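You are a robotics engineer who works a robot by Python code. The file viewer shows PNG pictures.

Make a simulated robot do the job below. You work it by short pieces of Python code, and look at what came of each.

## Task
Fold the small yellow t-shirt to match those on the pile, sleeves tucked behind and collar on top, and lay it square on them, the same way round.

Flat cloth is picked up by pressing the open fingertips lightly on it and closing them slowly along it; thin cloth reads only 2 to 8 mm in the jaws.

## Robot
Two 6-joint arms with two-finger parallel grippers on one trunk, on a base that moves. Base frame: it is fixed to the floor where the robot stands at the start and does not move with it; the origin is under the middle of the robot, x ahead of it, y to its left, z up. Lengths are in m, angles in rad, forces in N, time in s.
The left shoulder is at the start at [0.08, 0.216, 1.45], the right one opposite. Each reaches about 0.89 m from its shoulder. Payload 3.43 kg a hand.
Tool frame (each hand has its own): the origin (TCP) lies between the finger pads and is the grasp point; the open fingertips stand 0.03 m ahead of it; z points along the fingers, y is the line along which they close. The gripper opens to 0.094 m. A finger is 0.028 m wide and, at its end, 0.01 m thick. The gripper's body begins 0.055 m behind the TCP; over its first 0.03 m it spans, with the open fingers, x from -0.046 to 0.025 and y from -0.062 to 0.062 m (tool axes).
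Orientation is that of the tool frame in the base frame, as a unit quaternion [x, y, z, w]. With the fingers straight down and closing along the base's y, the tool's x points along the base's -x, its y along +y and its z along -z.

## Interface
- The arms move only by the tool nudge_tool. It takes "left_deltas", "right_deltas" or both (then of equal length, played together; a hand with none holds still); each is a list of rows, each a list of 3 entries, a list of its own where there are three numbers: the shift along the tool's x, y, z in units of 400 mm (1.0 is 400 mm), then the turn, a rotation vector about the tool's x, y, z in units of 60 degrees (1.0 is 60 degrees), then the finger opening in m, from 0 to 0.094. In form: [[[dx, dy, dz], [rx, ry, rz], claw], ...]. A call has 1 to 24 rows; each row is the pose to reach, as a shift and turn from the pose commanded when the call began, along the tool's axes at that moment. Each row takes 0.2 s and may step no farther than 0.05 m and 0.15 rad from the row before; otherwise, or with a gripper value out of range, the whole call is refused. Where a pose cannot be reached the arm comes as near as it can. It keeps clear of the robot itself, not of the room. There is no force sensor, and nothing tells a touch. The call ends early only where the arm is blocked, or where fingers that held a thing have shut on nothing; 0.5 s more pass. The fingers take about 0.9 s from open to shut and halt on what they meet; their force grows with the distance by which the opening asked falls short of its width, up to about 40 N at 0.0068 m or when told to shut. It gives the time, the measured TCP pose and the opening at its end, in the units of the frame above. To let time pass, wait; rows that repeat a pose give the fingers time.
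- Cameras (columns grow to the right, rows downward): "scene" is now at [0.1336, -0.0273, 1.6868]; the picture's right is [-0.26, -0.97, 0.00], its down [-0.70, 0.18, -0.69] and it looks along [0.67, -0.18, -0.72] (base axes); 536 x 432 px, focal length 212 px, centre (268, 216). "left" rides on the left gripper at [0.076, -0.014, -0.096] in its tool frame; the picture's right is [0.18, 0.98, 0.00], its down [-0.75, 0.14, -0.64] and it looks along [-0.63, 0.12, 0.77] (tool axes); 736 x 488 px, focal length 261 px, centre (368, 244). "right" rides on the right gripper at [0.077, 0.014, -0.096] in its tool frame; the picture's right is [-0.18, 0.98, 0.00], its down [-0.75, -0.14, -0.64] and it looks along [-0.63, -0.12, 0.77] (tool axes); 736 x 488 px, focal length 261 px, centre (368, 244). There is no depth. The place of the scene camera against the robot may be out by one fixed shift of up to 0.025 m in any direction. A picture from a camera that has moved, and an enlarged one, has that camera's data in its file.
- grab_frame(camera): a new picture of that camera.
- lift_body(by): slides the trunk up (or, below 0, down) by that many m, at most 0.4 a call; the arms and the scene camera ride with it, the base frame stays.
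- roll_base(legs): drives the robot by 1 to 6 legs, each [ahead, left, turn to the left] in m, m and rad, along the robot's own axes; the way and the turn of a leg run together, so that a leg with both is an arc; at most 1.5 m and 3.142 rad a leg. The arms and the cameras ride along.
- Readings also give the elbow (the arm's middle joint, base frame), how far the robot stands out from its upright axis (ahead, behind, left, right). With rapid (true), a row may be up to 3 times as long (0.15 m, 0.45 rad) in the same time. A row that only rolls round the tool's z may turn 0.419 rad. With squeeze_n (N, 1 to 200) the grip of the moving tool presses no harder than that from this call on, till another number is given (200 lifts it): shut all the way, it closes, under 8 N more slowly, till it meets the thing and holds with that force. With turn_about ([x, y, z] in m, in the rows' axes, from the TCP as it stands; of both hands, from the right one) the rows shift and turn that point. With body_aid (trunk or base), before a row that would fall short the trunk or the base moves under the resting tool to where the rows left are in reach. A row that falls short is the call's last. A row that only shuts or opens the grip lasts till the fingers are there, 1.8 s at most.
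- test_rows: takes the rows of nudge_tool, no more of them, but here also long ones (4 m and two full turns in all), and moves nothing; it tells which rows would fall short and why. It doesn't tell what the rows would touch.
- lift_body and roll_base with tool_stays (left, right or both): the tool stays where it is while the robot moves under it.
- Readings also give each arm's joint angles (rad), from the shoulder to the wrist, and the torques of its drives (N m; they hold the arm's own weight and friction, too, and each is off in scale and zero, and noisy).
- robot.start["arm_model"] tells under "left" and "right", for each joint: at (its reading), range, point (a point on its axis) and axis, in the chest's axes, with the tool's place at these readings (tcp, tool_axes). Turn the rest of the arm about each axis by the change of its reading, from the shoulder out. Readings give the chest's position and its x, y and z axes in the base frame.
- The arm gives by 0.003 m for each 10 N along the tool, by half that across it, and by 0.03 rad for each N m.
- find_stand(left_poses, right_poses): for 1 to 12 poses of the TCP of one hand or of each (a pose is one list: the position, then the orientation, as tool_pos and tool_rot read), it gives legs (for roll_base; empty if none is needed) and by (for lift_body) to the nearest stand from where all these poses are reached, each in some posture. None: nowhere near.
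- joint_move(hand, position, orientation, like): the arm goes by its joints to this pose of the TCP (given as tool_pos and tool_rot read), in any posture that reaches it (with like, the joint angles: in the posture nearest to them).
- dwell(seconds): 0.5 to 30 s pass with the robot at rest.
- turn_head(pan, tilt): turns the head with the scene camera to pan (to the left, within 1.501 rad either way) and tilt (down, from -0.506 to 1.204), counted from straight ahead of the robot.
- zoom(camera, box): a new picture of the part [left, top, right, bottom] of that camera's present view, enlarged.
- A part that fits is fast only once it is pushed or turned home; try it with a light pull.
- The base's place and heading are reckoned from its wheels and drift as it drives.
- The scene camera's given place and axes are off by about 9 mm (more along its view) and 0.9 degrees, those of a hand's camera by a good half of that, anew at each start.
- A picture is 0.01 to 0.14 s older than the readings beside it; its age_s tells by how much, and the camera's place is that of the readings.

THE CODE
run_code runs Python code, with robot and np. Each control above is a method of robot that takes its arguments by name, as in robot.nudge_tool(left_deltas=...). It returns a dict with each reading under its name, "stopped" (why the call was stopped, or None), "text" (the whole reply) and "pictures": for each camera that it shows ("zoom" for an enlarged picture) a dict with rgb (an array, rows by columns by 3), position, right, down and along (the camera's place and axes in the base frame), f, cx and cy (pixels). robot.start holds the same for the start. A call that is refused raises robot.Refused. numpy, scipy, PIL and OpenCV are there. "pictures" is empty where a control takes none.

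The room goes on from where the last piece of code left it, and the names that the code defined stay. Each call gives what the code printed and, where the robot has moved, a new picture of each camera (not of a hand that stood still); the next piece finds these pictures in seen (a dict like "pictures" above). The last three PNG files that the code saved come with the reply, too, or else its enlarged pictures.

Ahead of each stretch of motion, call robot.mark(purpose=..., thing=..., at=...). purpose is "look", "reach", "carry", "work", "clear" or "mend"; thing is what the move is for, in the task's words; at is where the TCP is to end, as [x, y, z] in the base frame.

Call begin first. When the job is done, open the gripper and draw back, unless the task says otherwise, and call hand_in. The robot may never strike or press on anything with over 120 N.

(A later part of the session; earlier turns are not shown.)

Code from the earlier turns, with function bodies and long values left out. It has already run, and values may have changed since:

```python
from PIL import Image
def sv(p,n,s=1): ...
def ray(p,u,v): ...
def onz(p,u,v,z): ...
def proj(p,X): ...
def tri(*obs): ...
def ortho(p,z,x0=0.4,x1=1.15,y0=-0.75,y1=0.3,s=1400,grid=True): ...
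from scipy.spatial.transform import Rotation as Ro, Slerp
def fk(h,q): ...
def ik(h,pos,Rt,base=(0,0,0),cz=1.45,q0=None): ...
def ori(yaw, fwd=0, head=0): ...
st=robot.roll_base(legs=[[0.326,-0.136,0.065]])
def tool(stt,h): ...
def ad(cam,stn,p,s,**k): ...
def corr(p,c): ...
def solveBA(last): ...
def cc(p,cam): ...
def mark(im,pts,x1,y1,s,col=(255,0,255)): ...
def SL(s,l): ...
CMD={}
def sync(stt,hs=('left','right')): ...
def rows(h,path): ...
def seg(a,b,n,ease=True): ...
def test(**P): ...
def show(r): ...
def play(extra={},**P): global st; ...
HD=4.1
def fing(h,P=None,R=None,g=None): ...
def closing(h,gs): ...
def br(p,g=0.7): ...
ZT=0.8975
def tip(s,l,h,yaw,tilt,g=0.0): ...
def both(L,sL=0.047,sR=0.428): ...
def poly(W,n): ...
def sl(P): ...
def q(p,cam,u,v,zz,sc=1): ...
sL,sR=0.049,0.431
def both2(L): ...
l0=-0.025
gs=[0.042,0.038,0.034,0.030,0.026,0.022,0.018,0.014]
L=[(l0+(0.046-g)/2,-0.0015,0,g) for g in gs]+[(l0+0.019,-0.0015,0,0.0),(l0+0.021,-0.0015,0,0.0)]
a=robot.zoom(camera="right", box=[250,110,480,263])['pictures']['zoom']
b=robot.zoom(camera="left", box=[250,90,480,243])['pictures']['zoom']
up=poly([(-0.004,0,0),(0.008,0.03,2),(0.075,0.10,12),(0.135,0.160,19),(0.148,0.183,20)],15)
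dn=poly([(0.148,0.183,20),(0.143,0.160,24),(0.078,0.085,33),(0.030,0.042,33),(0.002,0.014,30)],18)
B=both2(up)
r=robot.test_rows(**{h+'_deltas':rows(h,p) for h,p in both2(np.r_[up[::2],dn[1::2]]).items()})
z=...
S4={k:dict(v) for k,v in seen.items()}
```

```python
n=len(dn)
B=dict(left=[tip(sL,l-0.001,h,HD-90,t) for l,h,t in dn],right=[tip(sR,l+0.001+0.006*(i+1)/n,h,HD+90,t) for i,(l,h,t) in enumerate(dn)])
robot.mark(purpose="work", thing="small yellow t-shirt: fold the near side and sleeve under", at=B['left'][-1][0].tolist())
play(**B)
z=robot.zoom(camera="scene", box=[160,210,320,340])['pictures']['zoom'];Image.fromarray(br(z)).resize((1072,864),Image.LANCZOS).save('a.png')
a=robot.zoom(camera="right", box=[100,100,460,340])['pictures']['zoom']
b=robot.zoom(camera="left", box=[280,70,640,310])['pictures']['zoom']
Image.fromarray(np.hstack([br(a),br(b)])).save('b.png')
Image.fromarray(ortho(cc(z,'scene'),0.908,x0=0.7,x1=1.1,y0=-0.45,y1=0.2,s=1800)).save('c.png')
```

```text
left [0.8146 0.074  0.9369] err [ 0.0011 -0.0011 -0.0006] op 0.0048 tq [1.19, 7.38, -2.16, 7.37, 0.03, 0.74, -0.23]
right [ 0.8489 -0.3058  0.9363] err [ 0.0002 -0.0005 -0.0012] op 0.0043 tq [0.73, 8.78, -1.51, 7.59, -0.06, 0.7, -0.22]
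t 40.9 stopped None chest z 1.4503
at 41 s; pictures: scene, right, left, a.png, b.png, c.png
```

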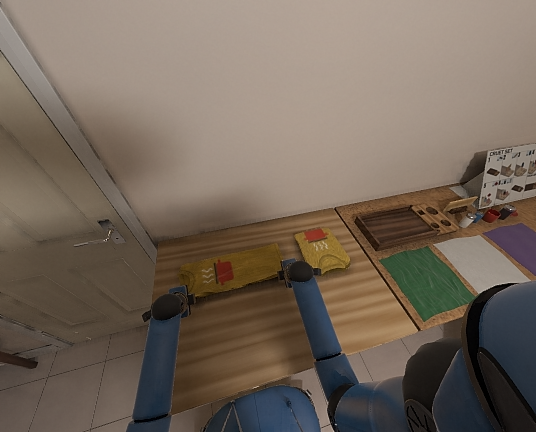

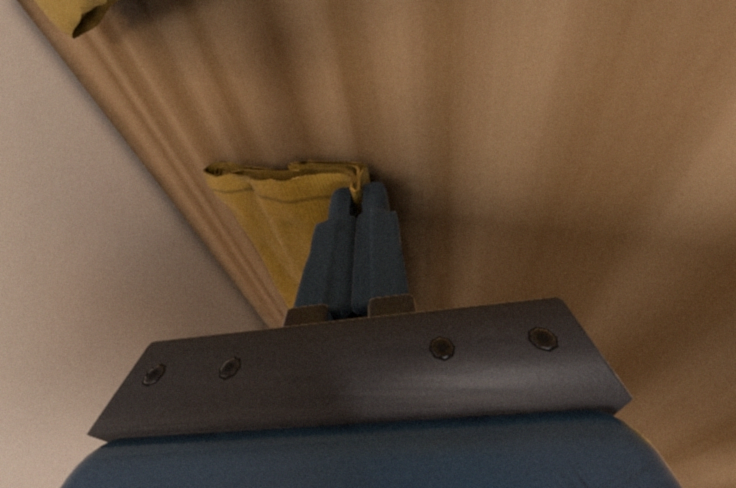

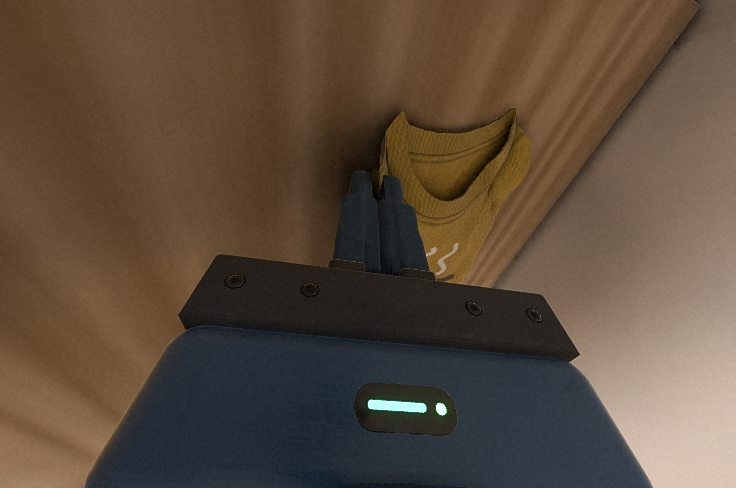

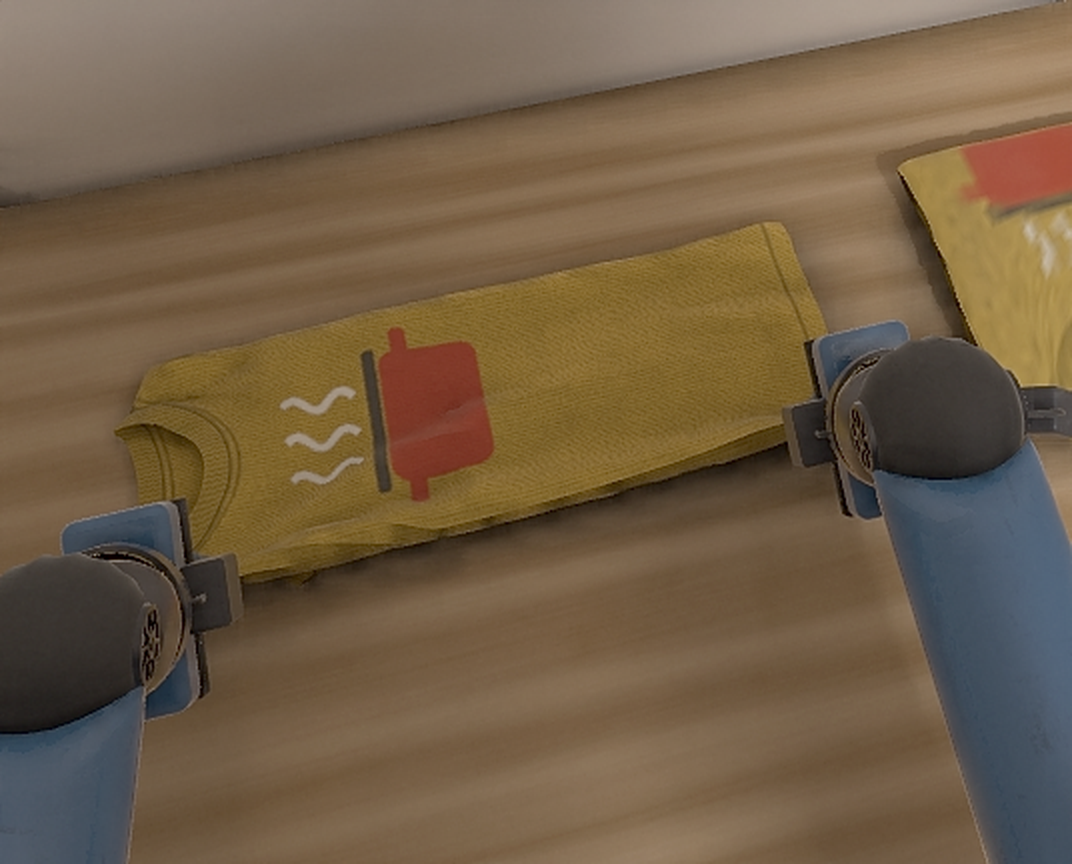

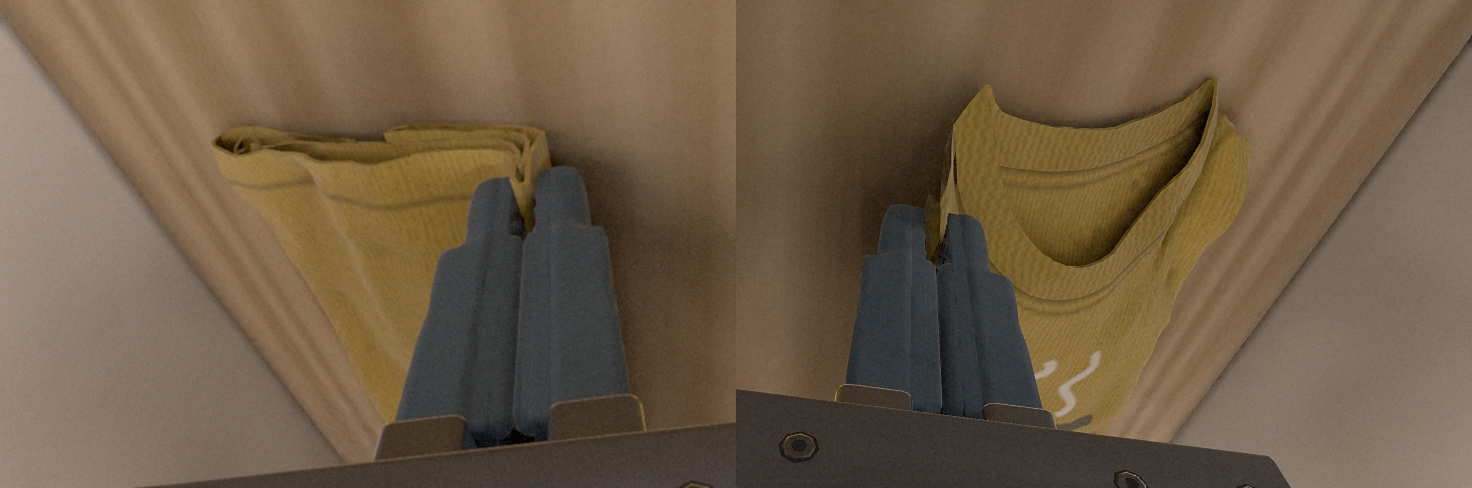

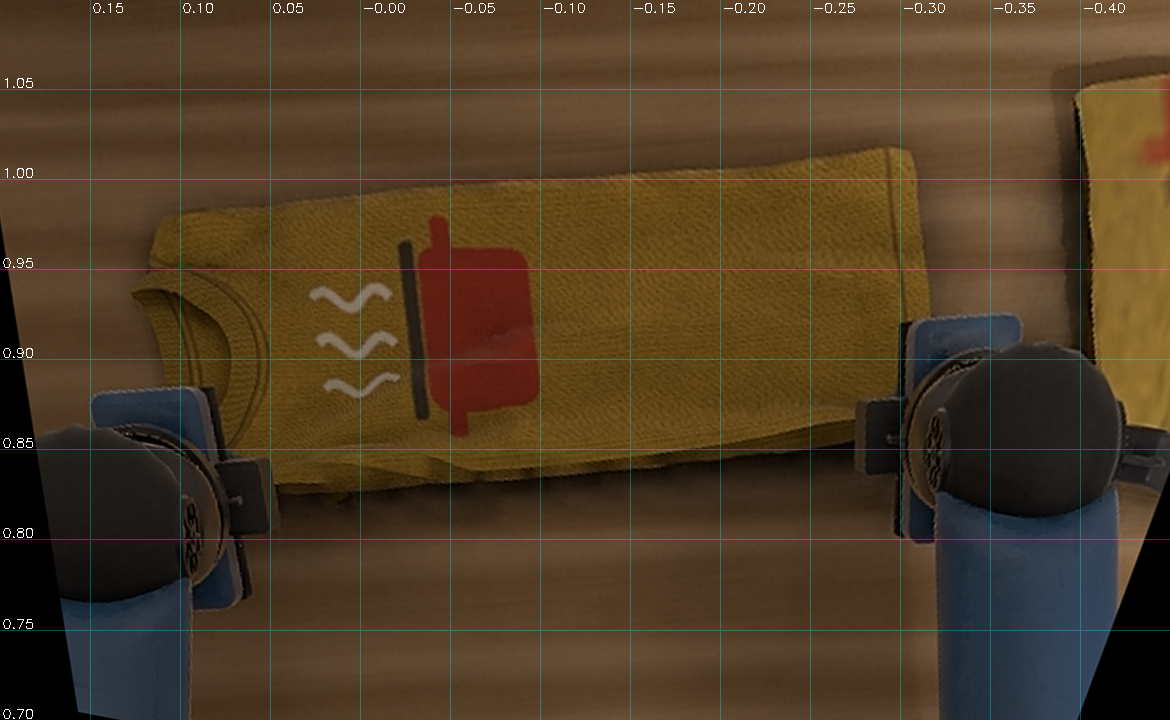

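```python
L=[(-0.002,0.014,30,0),(-0.006,0.014,30,0),(-0.008,0.016,30,0.028),(-0.011,0.018,30,0.028),(-0.015,0.020,30,0.028),(-0.020,0.024,30,0.03),(-0.026,0.033,28,0.034),(-0.028,0.048,24,0.04),(-0.026,0.070,20,0.046)]
B=dict(left=[tip(sL,l-0.001,h,HD-90,t,g) for l,h,t,g in L],right=[tip(sR,l+0.007,h,HD+90,t,g) for l,h,t,g in L])
robot.mark(purpose="clear", thing="small yellow t-shirt", at=B['left'][-1][0].tolist())
play(**B)
z=robot.zoom(camera="scene", box=[165,205,355,335])['pictures']['zoom']
z5=robot.zoom(camera="scene", box=[170,220,300,325])['pictures']['zoom'];Image.fromarray(br(z5)).resize((1072,864),Image.LANCZOS).save('a.png')
Image.fromarray(ortho(cc(z,'scene'),0.910,x0=0.7,x1=1.1,y0=-0.62,y1=0.2,s=1800)).save('c.png')
S5={k:dict(v) for k,v in seen.items()}
```

```text
left [0.7906 0.0733 0.9963] err [ 0.0003 -0.0002  0.0006] op 0.0463 tq [0.36, 8.13, -2.0, 6.41, 0.0, 0.64, -0.19]
right [ 0.8261 -0.3077  0.9959] err [ 0.0006 -0.0007  0.0002] op 0.0463 tq [0.23, 9.03, -1.02, 6.21, -0.13, 0.55, -0.12]
t 43.5 stopped None chest z 1.4503
at 44 s; pictures: scene, right, left, a.png, c.png
```

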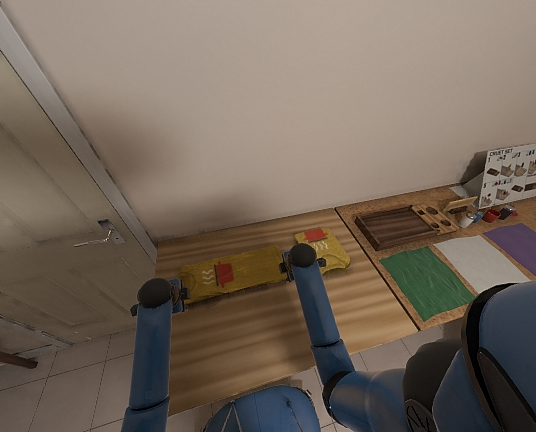

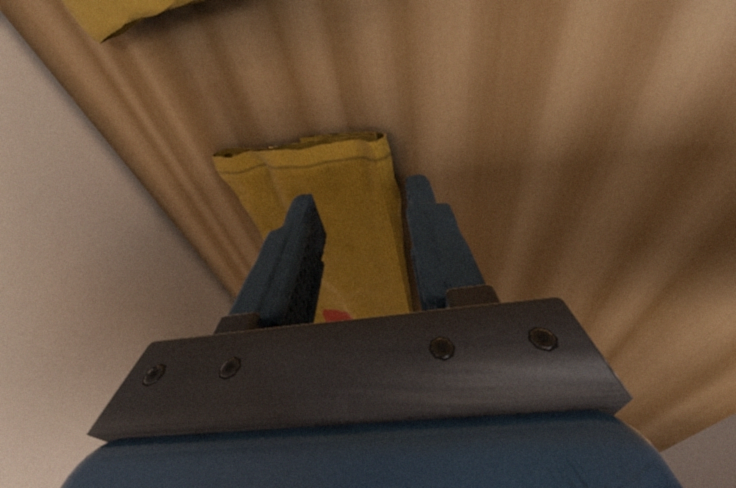

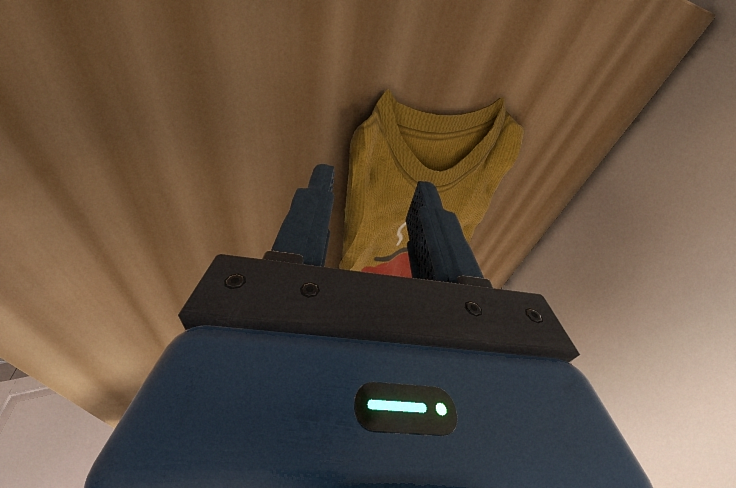

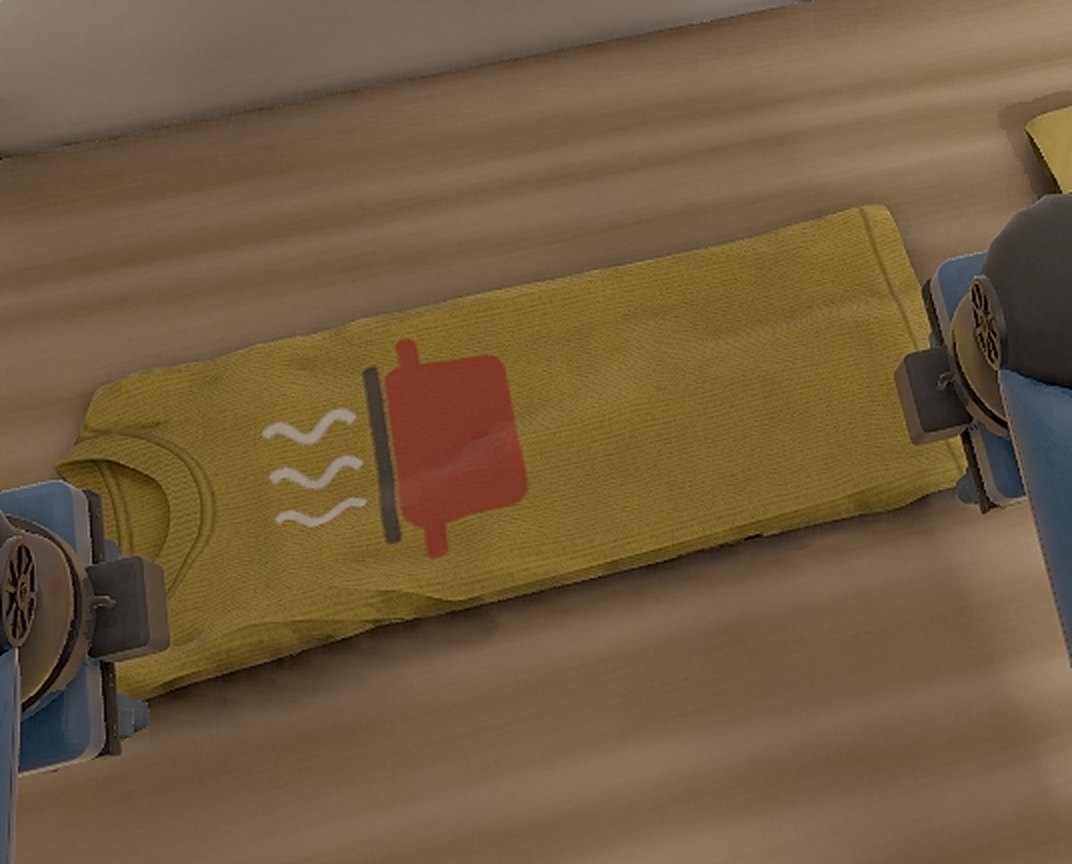

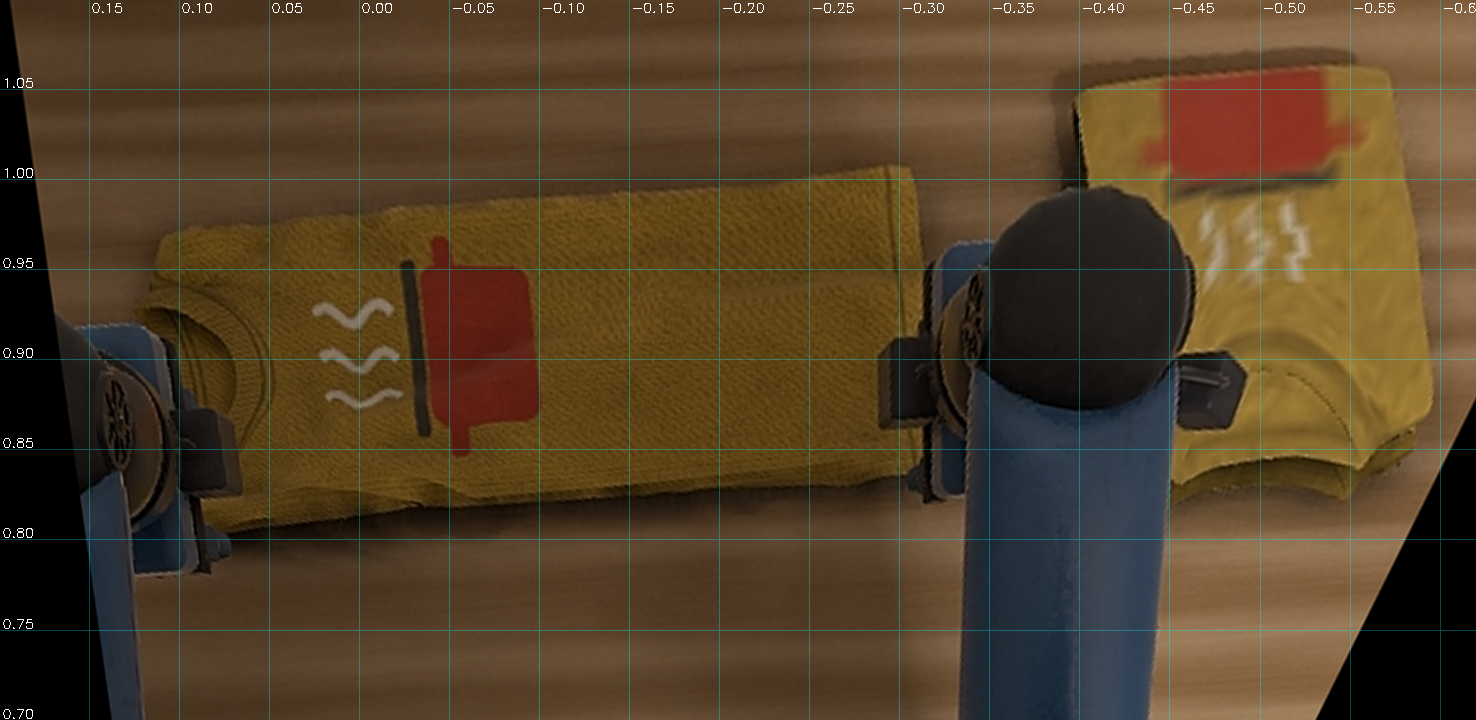

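```python
print('left',[q(S5['left'],'left',u,v,zz) for u,v,zz in((386,89,0.908),(502,97,0.908),(354,130,0.908),(523,127,0.906))])
print('right',[q(S5['right'],'right',u,v,0.902) for u,v in((213,156),(386,134),(300,141))])
print('pot bottom',[q(z5,'scene',u,v,0.908,2) for u,v in((508,372),(527,485))],'lid',[q(z5,'scene',u,v,0.910,2) for u,v in((370,368),(393,541))])
print('edges',[q(z5,'scene',u,v,0.906,2) for u,v in((490,290),(545,587),(780,230),(850,517),(240,350),(290,655))])
HD2=4.4
def Tb(b): 
    T=np.eye(4);T[:3,:3]=Ro.from_euler('z',b[2]).as_matrix();T[:3,3]=[b[0],b[1],b[3]];return T
def curbase(stt=None):
    stt=stt or st;c=stt['chest position'];a=stt['chest axes'][0];return (c[0],c[1],np.arctan2(a[1],a[0]),c[2])
def hyp(pose,b):
    M=Tb(curbase())@np.linalg.inv(Tb(b));return (M[:3,:3]@pose[0]+M[:3,3],M[:3,:3]@pose[1],pose[2])
def pair(c,h,ang,lean=(0,15),tilt=0,g=0.0,half=0.067):
    # c: middle of the held fold; ang: direction (deg) from the right hand to the left hand; tilt: fingertips toward ang-90
    u=np.array([np.cos(np.radians(ang)),np.sin(np.radians(ang)),0]);out={}
    Rt=Ro.from_rotvec(u*np.radians(-tilt)).as_matrix()
    for hd,sg,yaw,le in(('left',1,ang-180,-lean[0]),('right',-1,ang,lean[1])):
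        R=Rt@ori(yaw,le,ang);out[hd]=(np.r_[c,ZT+h]+sg*half*u-0.03*R[:,2],R,g)
    return out
print(pair([1,-.5],0,90,(0,0),20)['left'][1][:,2])
def segd(a,b,c,d):
    t=np.linspace(0,1,25)[:,None];A=a+(b-a)*t;Bq=c+(d-c)*t;return np.linalg.norm(A[:,None]-Bq[None],axis=-1).min()
def ev(Pp,b):
    o={};
    for h in Pp: o[h]=ik(h,Pp[h][0],Pp[h][1],b[:3],b[3])
    ch={h:[o[h][2][1],o[h][2][3],o[h][2][5],Pp[h][0]-0.1*Pp[h][1][:,2]] for h in o}
    dm=min(segd(ch['left'][i],ch['left'][i+1],ch['right'][j],ch['right'][j+1]) for i in range(3) for j in range(3))
    return ' '.join('%s e%.3f q%s'%(h[0],o[h][1],o[h][0][[0,3,4,5,6]].round(2)) for h in o)+' d=%.3f'%dm
cm=np.array([0.9055,-0.102])
for b in[(0.3235,-0.1236,0.0725,1.45),(0.3235,-0.1236,0.0725,1.40),(0.36,-0.03,-0.2,1.45),(0.36,0.0,-0.3,1.45),(0.37,-0.05,-0.35,1.45),(0.37,-0.12,-0.4,1.45),(0.36,0.08,-0.45,1.45)]:
    print(b)
    for le in((0,10),(0,20),(-10,25)):
        print('  ',le,ev(pair(cm,0,HD2,le),b))
```

```text
left [array([-0.0036, -0.0038]), array([-0.0049,  0.0798]), array([ 0.0143, -0.0172]), array([0.0128, 0.1218])]
right [array([0.4504, 0.1422]), array([ 0.4661, -0.0059]), array([0.4625, 0.0468])]
pot bottom [array([0.2277, 0.0998]), array([0.228 , 0.0353])] lid [array([0.16  , 0.1187]), array([0.1627, 0.0218])]
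edges [array([0.2252, 0.1528]), array([ 0.2286, -0.0169]), array([0.3836, 0.1512]), array([ 0.3755, -0.0195]), array([0.0954, 0.1491]), array([ 0.1119, -0.0192])]
[ 0.342  -0.     -0.9397]
(0.3235, -0.1236, 0.0725, 1.45)
   (0, 10) l e0.007 q[-0.39  0.22  0.   -1.18 -2.74] r e0.000 q[-0.46  1.52 -0.08 -1.6   0.45] d=0.101
   (0, 20) l e0.007 q[-0.39  0.22  0.   -1.18 -2.74] r e0.000 q[-0.5   1.62 -0.16 -1.45  0.49] d=0.131
   (-10, 25) l e0.000 q[-0.42  0.73 -0.07 -1.29 -2.7 ] r e0.000 q[-0.52  1.65 -0.22 -1.36  0.52] d=0.099
(0.3235, -0.1236, 0.0725, 1.4)
   (0, 10) l e0.000 q[-0.39  0.59  0.   -1.48 -2.74] r e0.000 q[-0.46  1.65 -0.08 -1.75  0.43] d=0.077
   (0, 20) l e0.000 q[-0.39  0.59  0.   -1.48 -2.74] r e0.000 q[-0.5   1.75 -0.16 -1.6   0.47] d=0.099
   (-10, 25) l e0.000 q[-0.42  0.95 -0.07 -1.48 -2.72] r e0.000 q[-0.52  1.79 -0.21 -1.51  0.49] d=0.084
(0.36, -0.03, -0.2, 1.45)
   (0, 10) l e0.000 q[-0.29  0.93  0.   -1.55 -2.57] r e0.000 q[-0.55  1.56 -0.05 -1.6   0.27] d=0.097
   (0, 20) l e0.000 q[-0.29  0.93  0.   -1.55 -2.57] r e0.000 q[-0.58  1.67 -0.1  -1.43  0.3 ] d=0.122
   (-10, 25) l e0.000 q[-0.33  1.13 -0.1  -1.48 -2.53] r e0.000 q[-0.59  1.71 -0.13 -1.34  0.32] d=0.114
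(0.36, 0.0, -0.3, 1.45)
   (0, 10) l e0.000 q[-0.23  0.99  0.   -1.57 -2.53] r e0.000 q[-0.57  1.51 -0.03 -1.58  0.19] d=0.102
   (0, 20) l e0.000 q[-0.23  0.99  0.   -1.57 -2.53] r e0.000 q[-0.59  1.63 -0.07 -1.42  0.21] d=0.128
   (-10, 25) l e0.000 q[-0.28  1.17 -0.11 -1.5  -2.49] r e0.000 q[-0.6   1.67 -0.1  -1.32  0.23] d=0.120
(0.37, -0.05, -0.35, 1.45)
   (0, 10) l e0.000 q[-0.11  1.24  0.   -1.67 -2.61] r e0.000 q[-0.73  1.44 -0.05 -1.57  0.3 ] d=0.089
   (0, 20) l e0.000 q[-0.11  1.24  0.   -1.67 -2.61] r e0.000 q[-0.76  1.56 -0.11 -1.41  0.33] d=0.110
   (-10, 25) l e0.000 q[-0.15  1.39 -0.09 -1.57 -2.57] r e0.000 q[-0.77  1.6  -0.15 -1.32  0.35] d=0.105
(0.37, -0.12, -0.4, 1.45)
   (0, 10) l e0.000 q[ 0.09  1.42  0.   -1.73 -2.75] r e0.000 q[-0.9   1.26 -0.07 -1.51  0.42] d=0.066
   (0, 20) l e0.000 q[ 0.09  1.42  0.   -1.73 -2.75] r e0.000 q[-0.93  1.39 -0.15 -1.38  0.46] d=0.082
   (-10, 25) l e0.000 q[ 0.05  1.56 -0.07 -1.61 -2.72] r e0.000 q[-0.95  1.44 -0.2  -1.3   0.49] d=0.079
(0.36, 0.08, -0.45, 1.45)
   (0, 10) l e0.000 q[-0.2   0.91  0.   -1.54 -2.42] r e0.000 q[-0.53  1.43 -0.   -1.56  0.01] d=0.118
   (0, 20) l e0.000 q[-0.2   0.91  0.   -1.54 -2.42] r e0.000 q[-0.53  1.56 -0.   -1.39  0.01] d=0.147
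   (-10, 25) l e0.000 q[-0.25  1.1  -0.12 -1.49 -2.37] r e0.000 q[-0.53  1.6  -0.   -1.3   0.01] d=0.137
at 44 s; pictures: none, as the robot has not moved
```

```python
def hpts(pose):
    P,R,_=pose;pts=[]
    for x in(-0.046,0.025):
        for y in(-0.062,0,0.062):
            for zz in(-0.055,-0.085,-0.115): pts.append((P+R@np.array([x,y,zz]),0.0))
    pts+=[(P+R@np.array([0.08,0,-0.105]),0.022),(P+R@np.array([-0.045,0,-0.13]),0.022),(P+R@np.array([0,0,-0.14]),0.04),(P+R@np.array([0,0,-0.205]),0.045)]
    return pts
def body(h,pose,b):
    qq,e,J=ik(h,pose[0],pose[1],b[:3],b[3]);pts=hpts(pose)
    for t in np.linspace(0,1,12):
        pts.append((J[1]+(J[3]-J[1])*t,0.06));pts.append((J[3]+(J[5]-J[3])*t+[0,0,-0.01*np.sin(np.pi*t)],0.052-0.012*t))
    return qq,e,np.array([p for p,r in pts]),np.array([r for p,r in pts])
def ev(Pp,b):
    a=body('left',Pp['left'],b);c=body('right',Pp['right'],b)
    d=(np.linalg.norm(a[2][:,None]-c[2][None],axis=-1)-a[3][:,None]-c[3][None]).min()
    return 'e %.3f %.3f j6 %.2f %.2f j4 %.2f %.2f gap %.3f'%(a[1],c[1],a[0][5],c[0][5],a[0][3],c[0][3],d)
for b in[(0.3235,-0.1236,0.0725,1.45),(0.36,0.0,-0.3,1.45),(0.36,0.08,-0.45,1.45),(0.37,0.14,-0.5,1.45),(0.39,0.2,-0.65,1.45),(0.39,0.2,-0.65,1.50)]:
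    print(b)
    for le in((0,15),(0,25)):
        for h in(0,0.1,0.2):
            print('  ',le,h,ev(pair(cm,h,HD2,le),b))
```

```text
(0.3235, -0.1236, 0.0725, 1.45)
   (0, 15) 0 e 0.007 0.000 j6 -1.18 -1.53 j4 0.22 1.58 gap 0.019
   (0, 15) 0.1 e 0.000 0.000 j6 -1.67 -1.82 j4 0.82 1.81 gap -0.016
   (0, 15) 0.2 e 0.000 0.019 j6 -1.94 -2.01 j4 1.04 1.99 gap -0.015
   (0, 25) 0 e 0.007 0.000 j6 -1.18 -1.36 j4 0.22 1.65 gap 0.049
   (0, 25) 0.1 e 0.000 0.000 j6 -1.67 -1.66 j4 0.82 1.90 gap -0.000
   (0, 25) 0.2 e 0.000 0.000 j6 -1.94 -1.96 j4 1.04 2.07 gap -0.015
(0.36, 0.0, -0.3, 1.45)
   (0, 15) 0 e 0.000 0.000 j6 -1.57 -1.50 j4 0.99 1.57 gap 0.022
   (0, 15) 0.1 e 0.000 0.000 j6 -1.88 -1.80 j4 1.28 1.81 gap 0.005
   (0, 15) 0.2 e 0.029 0.015 j6 -2.01 -2.01 j4 1.44 1.98 gap -0.023
   (0, 25) 0 e 0.000 0.000 j6 -1.57 -1.32 j4 0.99 1.67 gap 0.046
   (0, 25) 0.1 e 0.000 0.000 j6 -1.88 -1.63 j4 1.28 1.92 gap 0.010
   (0, 25) 0.2 e 0.029 0.000 j6 -2.01 -1.93 j4 1.44 2.08 gap -0.011
(0.36, 0.08, -0.45, 1.45)
   (0, 15) 0 e 0.000 0.000 j6 -1.54 -1.48 j4 0.91 1.50 gap 0.040
   (0, 15) 0.1 e 0.000 0.000 j6 -1.85 -1.78 j4 1.22 1.74 gap 0.017
   (0, 15) 0.2 e 0.023 0.009 j6 -2.01 -2.01 j4 1.38 1.90 gap -0.008
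   (0, 25) 0 e 0.000 0.000 j6 -1.54 -1.30 j4 0.91 1.60 gap 0.065
   (0, 25) 0.1 e 0.000 0.000 j6 -1.85 -1.60 j4 1.22 1.85 gap 0.026
   (0, 25) 0.2 e 0.023 0.000 j6 -2.01 -1.90 j4 1.38 2.02 gap 0.007
(0.37, 0.14, -0.5, 1.45)
   (0, 15) 0 e 0.000 0.000 j6 -1.47 -1.48 j4 0.75 1.50 gap 0.043
   (0, 15) 0.1 e 0.000 0.000 j6 -1.80 -1.78 j4 1.11 1.74 gap 0.031
   (0, 15) 0.2 e 0.011 0.010 j6 -2.01 -2.01 j4 1.26 1.90 gap 0.007
   (0, 25) 0 e 0.000 0.000 j6 -1.47 -1.30 j4 0.75 1.60 gap 0.072
   (0, 25) 0.1 e 0.000 0.000 j6 -1.80 -1.60 j4 1.11 1.85 gap 0.044
   (0, 25) 0.2 e 0.011 0.000 j6 -2.01 -1.90 j4 1.26 2.01 gap 0.024
(0.39, 0.2, -0.65, 1.45)
   (0, 15) 0 e 0.000 0.000 j6 -1.50 -1.46 j4 0.81 1.41 gap 0.043
   (0, 15) 0.1 e 0.000 0.000 j6 -1.82 -1.76 j4 1.14 1.65 gap 0.038
   (0, 15) 0.2 e 0.015 0.004 j6 -2.01 -2.01 j4 1.30 1.81 gap 0.018
   (0, 25) 0 e 0.000 0.000 j6 -1.50 -1.30 j4 0.81 1.51 gap 0.072
   (0, 25) 0.1 e 0.000 0.000 j6 -1.82 -1.59 j4 1.14 1.77 gap 0.053
   (0, 25) 0.2 e 0.015 0.000 j6 -2.01 -1.88 j4 1.30 1.93 gap 0.036
(0.39, 0.2, -0.65, 1.5)
   (0, 15) 0 e 0.000 0.000 j6 -1.23 -1.30 j4 0.43 1.24 gap 0.043
   (0, 15) 0.1 e 0.000 0.000 j6 -1.67 -1.61 j4 1.01 1.54 gap 0.043
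   (0, 15) 0.2 e 0.000 0.000 j6 -1.95 -1.89 j4 1.24 1.74 gap 0.026
   (0, 25) 0 e 0.000 0.000 j6 -1.23 -1.14 j4 0.43 1.35 gap 0.072
   (0, 25) 0.1 e 0.000 0.000 j6 -1.67 -1.45 j4 1.01 1.65 gap 0.067
   (0, 25) 0.2 e 0.000 0.000 j6 -1.95 -1.74 j4 1.24 1.86 gap 0.044
at 44 s; pictures: none, as the robot has not moved
```

```python
def liftpath(lean,cend,angend,tiltend,n=12):
    from scipy.interpolate import PchipInterpolator
    K=np.array([[0,0,0,0,0],[0.25,0.075,0,0,0],[0.5,0.16,0.08,0.08,0.15],[0.7,0.225,0.33,0.35,0.55],[0.85,0.245,0.7,0.7,0.85],[1,0.25,1,1,1]])
    f=PchipInterpolator(K[:,0],K[:,1:]);out=[]
    for t in np.arange(1,n+1)/n:
        h,a,c,ti=f(t);out.append((cm+(np.array(cend)-cm)*c,h,HD2+(angend-HD2)*a,lean,tiltend*ti))
    return out
for b in[(0.33,0.0,-0.3,1.45),(0.33,0.05,-0.40,1.45),(0.325,0.09,-0.45,1.45)]:
    print(b)
    for le in((0,18),):
        print('   grasp',ev(pair(cm,0,HD2,le),b))
        cend=np.array(b[:2])+0.56*np.array([np.cos(b[2]+0.05),np.sin(b[2]+0.05)])
        for a in liftpath(le,cend,90+np.degrees(b[2]),30):
            print('  ',a[0],round(a[1],3),round(a[2]),round(a[4]),ev(pair(*a),b))
```

```text
(0.33, 0.0, -0.3, 1.45)
   grasp e 0.000 0.000 j6 -1.48 -1.42 j4 0.78 1.50 gap 0.028
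   [ 0.9055 -0.102 ] 0.024 4 0 e 0.000 0.000 j6 -1.57 -1.50 j4 0.89 1.57 gap 0.024
   [ 0.9055 -0.102 ] 0.049 4 0 e 0.000 0.000 j6 -1.66 -1.57 j4 0.98 1.63 gap 0.023
   [ 0.9055 -0.102 ] 0.075 4 0 e 0.000 0.000 j6 -1.74 -1.65 j4 1.06 1.69 gap 0.023
   [ 0.9051 -0.1024] 0.103 5 1 e 0.000 0.000 j6 -1.82 -1.73 j4 1.15 1.75 gap 0.014
   [ 0.9042 -0.1034] 0.132 7 2 e 0.000 0.000 j6 -1.89 -1.82 j4 1.24 1.80 gap 0.007
   [ 0.9029 -0.1049] 0.16 10 4 e 0.000 0.000 j6 -1.96 -1.90 j4 1.33 1.86 gap 0.004
   [ 0.9002 -0.1079] 0.19 15 9 e 0.002 0.000 j6 -2.01 -1.97 j4 1.46 1.92 gap 0.010
   [ 0.8959 -0.1127] 0.217 23 14 e 0.007 0.001 j6 -2.01 -2.01 j4 1.63 1.99 gap 0.030
   [ 0.8905 -0.1186] 0.234 34 20 e 0.004 0.000 j6 -2.01 -2.00 j4 1.79 2.06 gap 0.052
   [ 0.8837 -0.1262] 0.244 50 25 e 0.000 0.000 j6 -2.00 -1.94 j4 1.97 2.12 gap 0.052
   [ 0.8779 -0.1327] 0.248 62 28 e 0.000 0.000 j6 -1.98 -1.89 j4 2.08 2.14 gap 0.052
   [ 0.8726 -0.1385] 0.25 73 30 e 0.000 0.000 j6 -1.98 -1.87 j4 2.14 2.12 gap 0.052
(0.33, 0.05, -0.4, 1.45)
   grasp e 0.000 0.000 j6 -1.47 -1.41 j4 0.76 1.45 gap 0.040
   [ 0.9055 -0.102 ] 0.024 4 0 e 0.000 0.000 j6 -1.56 -1.48 j4 0.87 1.52 gap 0.036
   [ 0.9055 -0.102 ] 0.049 4 0 e 0.000 0.000 j6 -1.65 -1.55 j4 0.96 1.58 gap 0.035
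   [ 0.9055 -0.102 ] 0.075 4 0 e 0.000 0.000 j6 -1.73 -1.63 j4 1.04 1.64 gap 0.029
   [ 0.905  -0.1024] 0.103 5 1 e 0.000 0.000 j6 -1.81 -1.71 j4 1.13 1.70 gap 0.019
   [ 0.9035 -0.1036] 0.132 7 2 e 0.000 0.000 j6 -1.89 -1.79 j4 1.23 1.76 gap 0.013
   [ 0.9015 -0.1052] 0.16 9 4 e 0.000 0.000 j6 -1.95 -1.87 j4 1.32 1.82 gap 0.011
   [ 0.8975 -0.1085] 0.19 14 9 e 0.000 0.000 j6 -2.01 -1.95 j4 1.46 1.88 gap 0.018
   [ 0.891  -0.1137] 0.217 22 14 e 0.006 0.000 j6 -2.01 -1.99 j4 1.63 1.96 gap 0.036
   [ 0.883  -0.1202] 0.234 32 20 e 0.004 0.000 j6 -2.01 -1.98 j4 1.80 2.03 gap 0.052
   [ 0.8727 -0.1285] 0.244 46 25 e 0.000 0.000 j6 -2.00 -1.93 j4 1.97 2.10 gap 0.052
   [ 0.864  -0.1356] 0.248 57 28 e 0.000 0.000 j6 -1.98 -1.89 j4 2.08 2.13 gap 0.052
   [ 0.856 -0.142] 0.25 67 30 e 0.000 0.000 j6 -1.98 -1.87 j4 2.14 2.12 gap 0.052
(0.325, 0.09, -0.45, 1.45)
   grasp e 0.000 0.000 j6 -1.39 -1.39 j4 0.58 1.40 gap 0.051
   [ 0.9055 -0.102 ] 0.024 4 0 e 0.000 0.000 j6 -1.50 -1.46 j4 0.73 1.47 gap 0.047
   [ 0.9055 -0.102 ] 0.049 4 0 e 0.000 0.000 j6 -1.59 -1.54 j4 0.84 1.53 gap 0.044
   [ 0.9055 -0.102 ] 0.075 4 0 e 0.000 0.000 j6 -1.68 -1.61 j4 0.93 1.59 gap 0.039
   [ 0.9048 -0.1023] 0.103 5 1 e 0.000 0.000 j6 -1.76 -1.69 j4 1.03 1.66 gap 0.029
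   [ 0.9029 -0.103 ] 0.132 7 2 e 0.000 0.000 j6 -1.84 -1.78 j4 1.14 1.72 gap 0.022
   [ 0.9003 -0.1041] 0.16 9 4 e 0.000 0.000 j6 -1.92 -1.85 j4 1.25 1.77 gap 0.019
   [ 0.8951 -0.1062] 0.19 14 9 e 0.000 0.000 j6 -1.98 -1.93 j4 1.40 1.84 gap 0.025
   [ 0.8866 -0.1096] 0.217 21 14 e 0.001 0.000 j6 -2.01 -1.97 j4 1.58 1.93 gap 0.042
   [ 0.876  -0.1139] 0.234 31 20 e 0.000 0.000 j6 -2.01 -1.96 j4 1.77 2.01 gap 0.052
   [ 0.8626 -0.1193] 0.244 44 25 e 0.000 0.000 j6 -1.99 -1.92 j4 1.96 2.09 gap 0.052
   [ 0.8512 -0.1239] 0.248 55 28 e 0.000 0.000 j6 -1.98 -1.89 j4 2.07 2.12 gap 0.052
   [ 0.8408 -0.1281] 0.25 64 30 e 0.000 0.000 j6 -1.98 -1.87 j4 2.14 2.12 gap 0.052
at 44 s; pictures: none, as the robot has not moved
```

```python
bB=(0.33,0.085,-0.45,1.45);LE=(0,18)
cend=np.array(bB[:2])+0.57*np.array([np.cos(bB[2]+0.05),np.sin(bB[2]+0.05)])
seq=[pair(cm,0.04,HD2,LE,g=0.052),pair(cm,0.003,HD2,LE,g=0.052)]+[pair(*a) for a in liftpath(LE,cend,90+np.degrees(bB[2]),32)]
P={h:[hyp(s_[h],bB) for s_ in seq] for h in('left','right')}
r=test(**P)
```

```text
every row is in reach
at 44 s; pictures: scene
```

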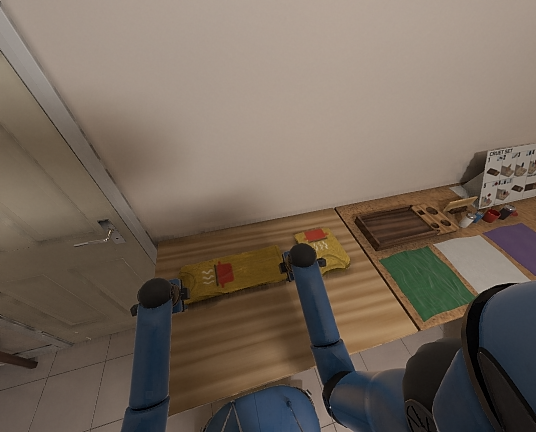

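```python
P={h:[hyp(s_[h],curbase()) for s_ in [pair(cm-[0.03,0],0.04,HD2,(0,18)),pair(cm-[0.03,0],0.15,HD2,(0,0),half=0.05)]] for h in('left','right')}
r=test(**P)
def leg(b):
    c=curbase();d=b[2]-c[2];v=Ro.from_euler('z',-(c[2]+d/2)).apply([b[0]-c[0],b[1]-c[1],0])[:2]/np.sinc(d/2/np.pi);return [float(v[0]),float(v[1]),float(d)]
print(leg(bB))
robot.mark(purpose="reach", thing="small yellow t-shirt, both edges at its middle", at=[0.972,-0.097,0.93])
st=robot.roll_base(legs=[leg(bB)]);print(st['text']);sync(st)
```

```text
right hand would fall short: row 2 (row 2: the arm would meet the other arm; short by 0.105 m and 0.314 rad; no clear posture reaches the last pose from here; it does with the base -0.1 m ahead and 0.0 to the left; it does with the tool turned by [0.192, -0.175, 0.0] rad about the base axes; with body_aid the robot looks for a place from which the rows are in reach)
[-0.034290467067885196, 0.2090795745089548, -0.5223619033688452]
clock: 46.0
left_tool_pos: [0.8318, 0.0131, 0.9957]
left_tool_rot: [0.84, 0.513, 0.089, 0.149]
left_opening: 0.0463
left_joint angles: [-0.157, -0.019, 0.0, 2.03, -0.051, -1.663, -1.431]
left_joint torques: [1.06, 8.03, -1.95, 6.71, 0.15, 0.62, -0.22]
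left_elbow: [0.524, 0.222, 1.087]
right_tool_pos: [0.6655, -0.3309, 0.9957]
right_tool_rot: [-0.513, 0.841, -0.147, 0.089]
right_opening: 0.0463
right_joint angles: [0.009, -0.009, 0.0, 2.016, 0.0, -1.663, -1.574]
right_joint torques: [0.25, 9.56, -1.88, 6.62, -0.13, 0.52, -0.17]
right_elbow: [0.334, -0.16, 1.088]
trunk travel left (down, up): [-0.782, 0.058]
robot x, y, heading: [0.3284, 0.0887, -0.468]
stands out: [0.53, 0.4, 0.31, 0.38]
chest position: [0.3311, 0.0856, 1.4503]
chest axes: [[0.8912, -0.4536, 0.0001], [0.4536, 0.8912, -0.0012], [0.0004, 0.0011, 1.0]]
head pan, tilt: [-0.258, 0.803]
at 46 s; pictures: scene, right, left
```

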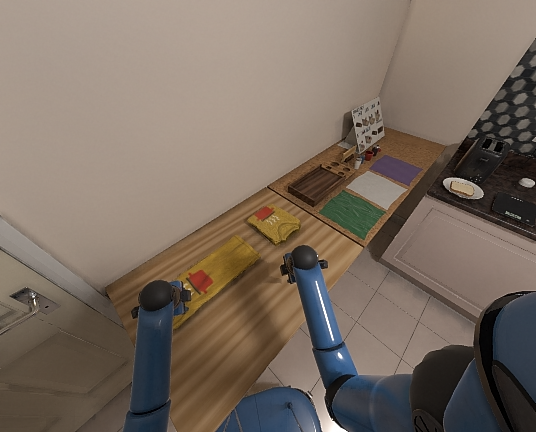

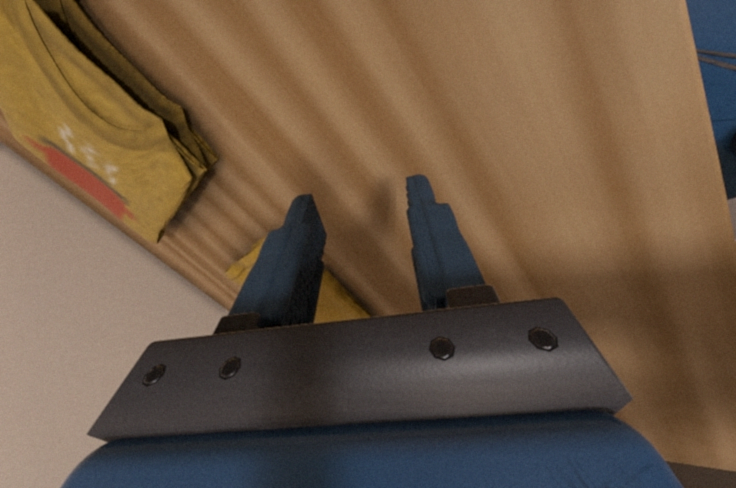

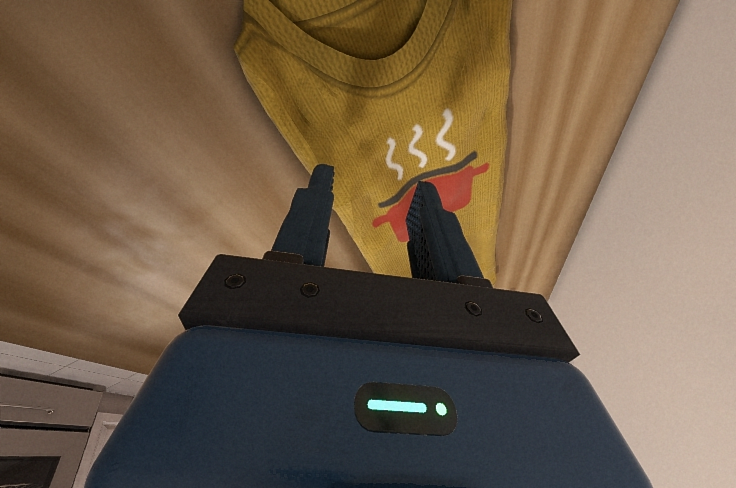

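```python
S6={k:dict(v) for k,v in seen.items()}
z6=robot.zoom(camera="scene", box=[160,195,310,330])['pictures']['zoom'];Image.fromarray(br(z6)).resize((1340,1080),Image.LANCZOS).save('a.png')
Image.fromarray(ortho(cc(z6,'scene'),0.910,x0=0.7,x1=1.1,y0=-0.62,y1=0.2,s=1800)).save('b.png')
Image.fromarray(ortho(cc(S6['left'],'left'),0.910,x0=0.7,x1=1.1,y0=-0.62,y1=0.2,s=1800)).save('c.png')
```

```text
at 46 s; pictures: a.png, b.png, c.png
```

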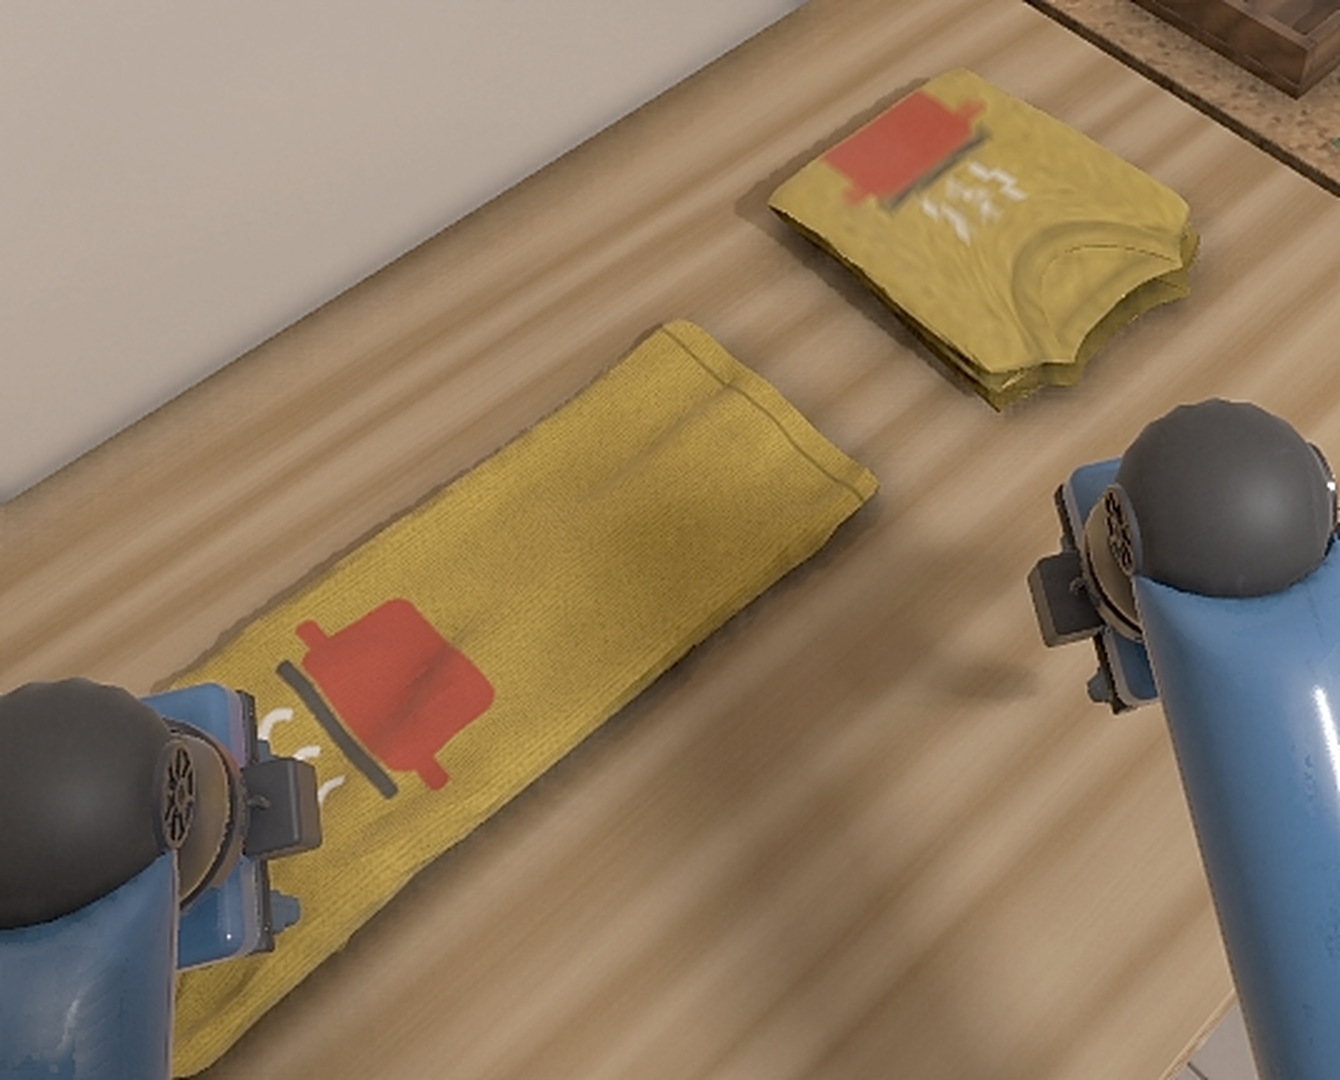

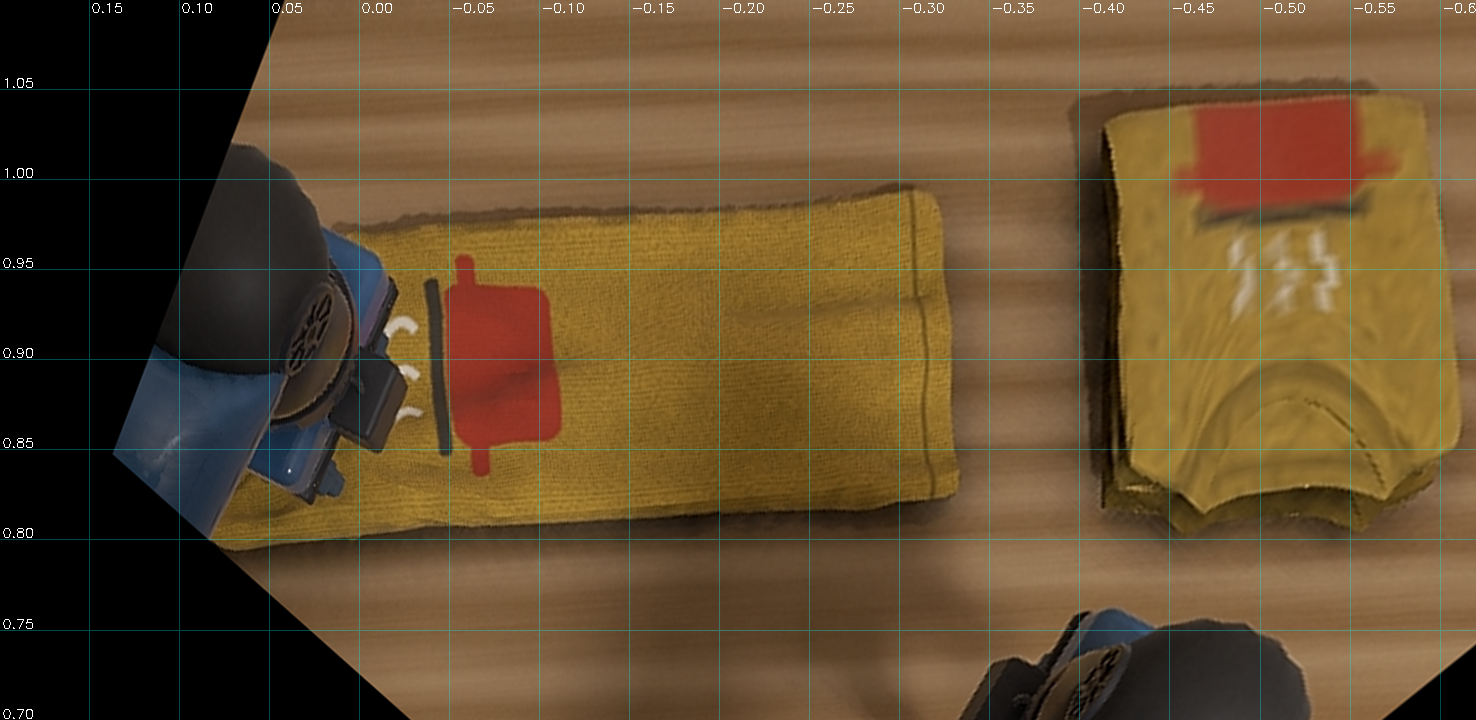

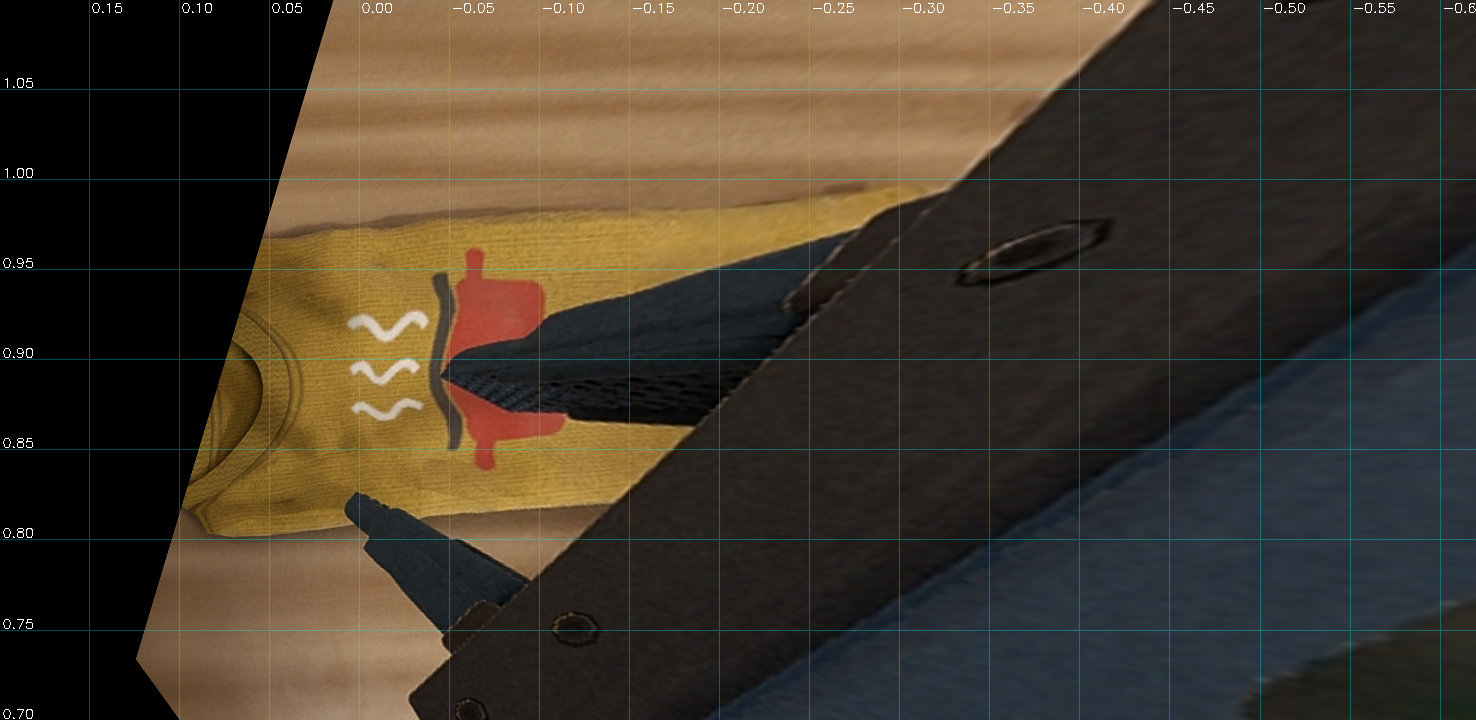

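```python
cm=np.array([0.896,-0.114]);HD2=3.8
T=pair(cm,0.038,HD2,LE,g=0.052,half=0.066)
P={h:seg(CMD[h],T[h],12) for h in T}
for h in P:
    for i,(p,R,g) in enumerate(P[h]): P[h][i]=(p+[0,0,0.012*np.sin(np.pi*(i+1)/12)],R,g)
b=curbase()
for i in range(1,12,2): print(ev({h:P[h][i] for h in P},b))
r=test(**P)
if 'every row' in r['text']:
    robot.mark(purpose="reach", thing="small yellow t-shirt, both edges at its middle", at=T['left'][0].tolist())
    play(**P)
```

```text
e 0.000 0.000 j6 -1.70 -1.69 j4 1.95 1.99 gap 0.216
e 0.000 0.000 j6 -1.74 -1.70 j4 1.82 1.94 gap 0.171
e 0.000 0.000 j6 -1.75 -1.69 j4 1.63 1.86 gap 0.123
e 0.000 0.000 j6 -1.74 -1.64 j4 1.39 1.75 gap 0.082
e 0.000 0.000 j6 -1.68 -1.58 j4 1.14 1.64 gap 0.057
e 0.000 0.000 j6 -1.60 -1.52 j4 0.90 1.55 gap 0.045
every row is in reach
left [ 0.9619 -0.1105  0.9655] err [ 0.     -0.0009  0.    ] op 0.0523 tq [0.95, 17.97, -2.01, 6.84, 0.13, 0.07, -0.15]
right [ 0.8207 -0.1202  0.9641] err [-0.0002 -0.0012  0.0001] op 0.0523 tq [0.85, 14.62, -1.62, 7.12, 0.03, 0.51, -0.27]
t 48.9 stopped None chest z 1.4502
at 49 s; pictures: scene, right, left
```

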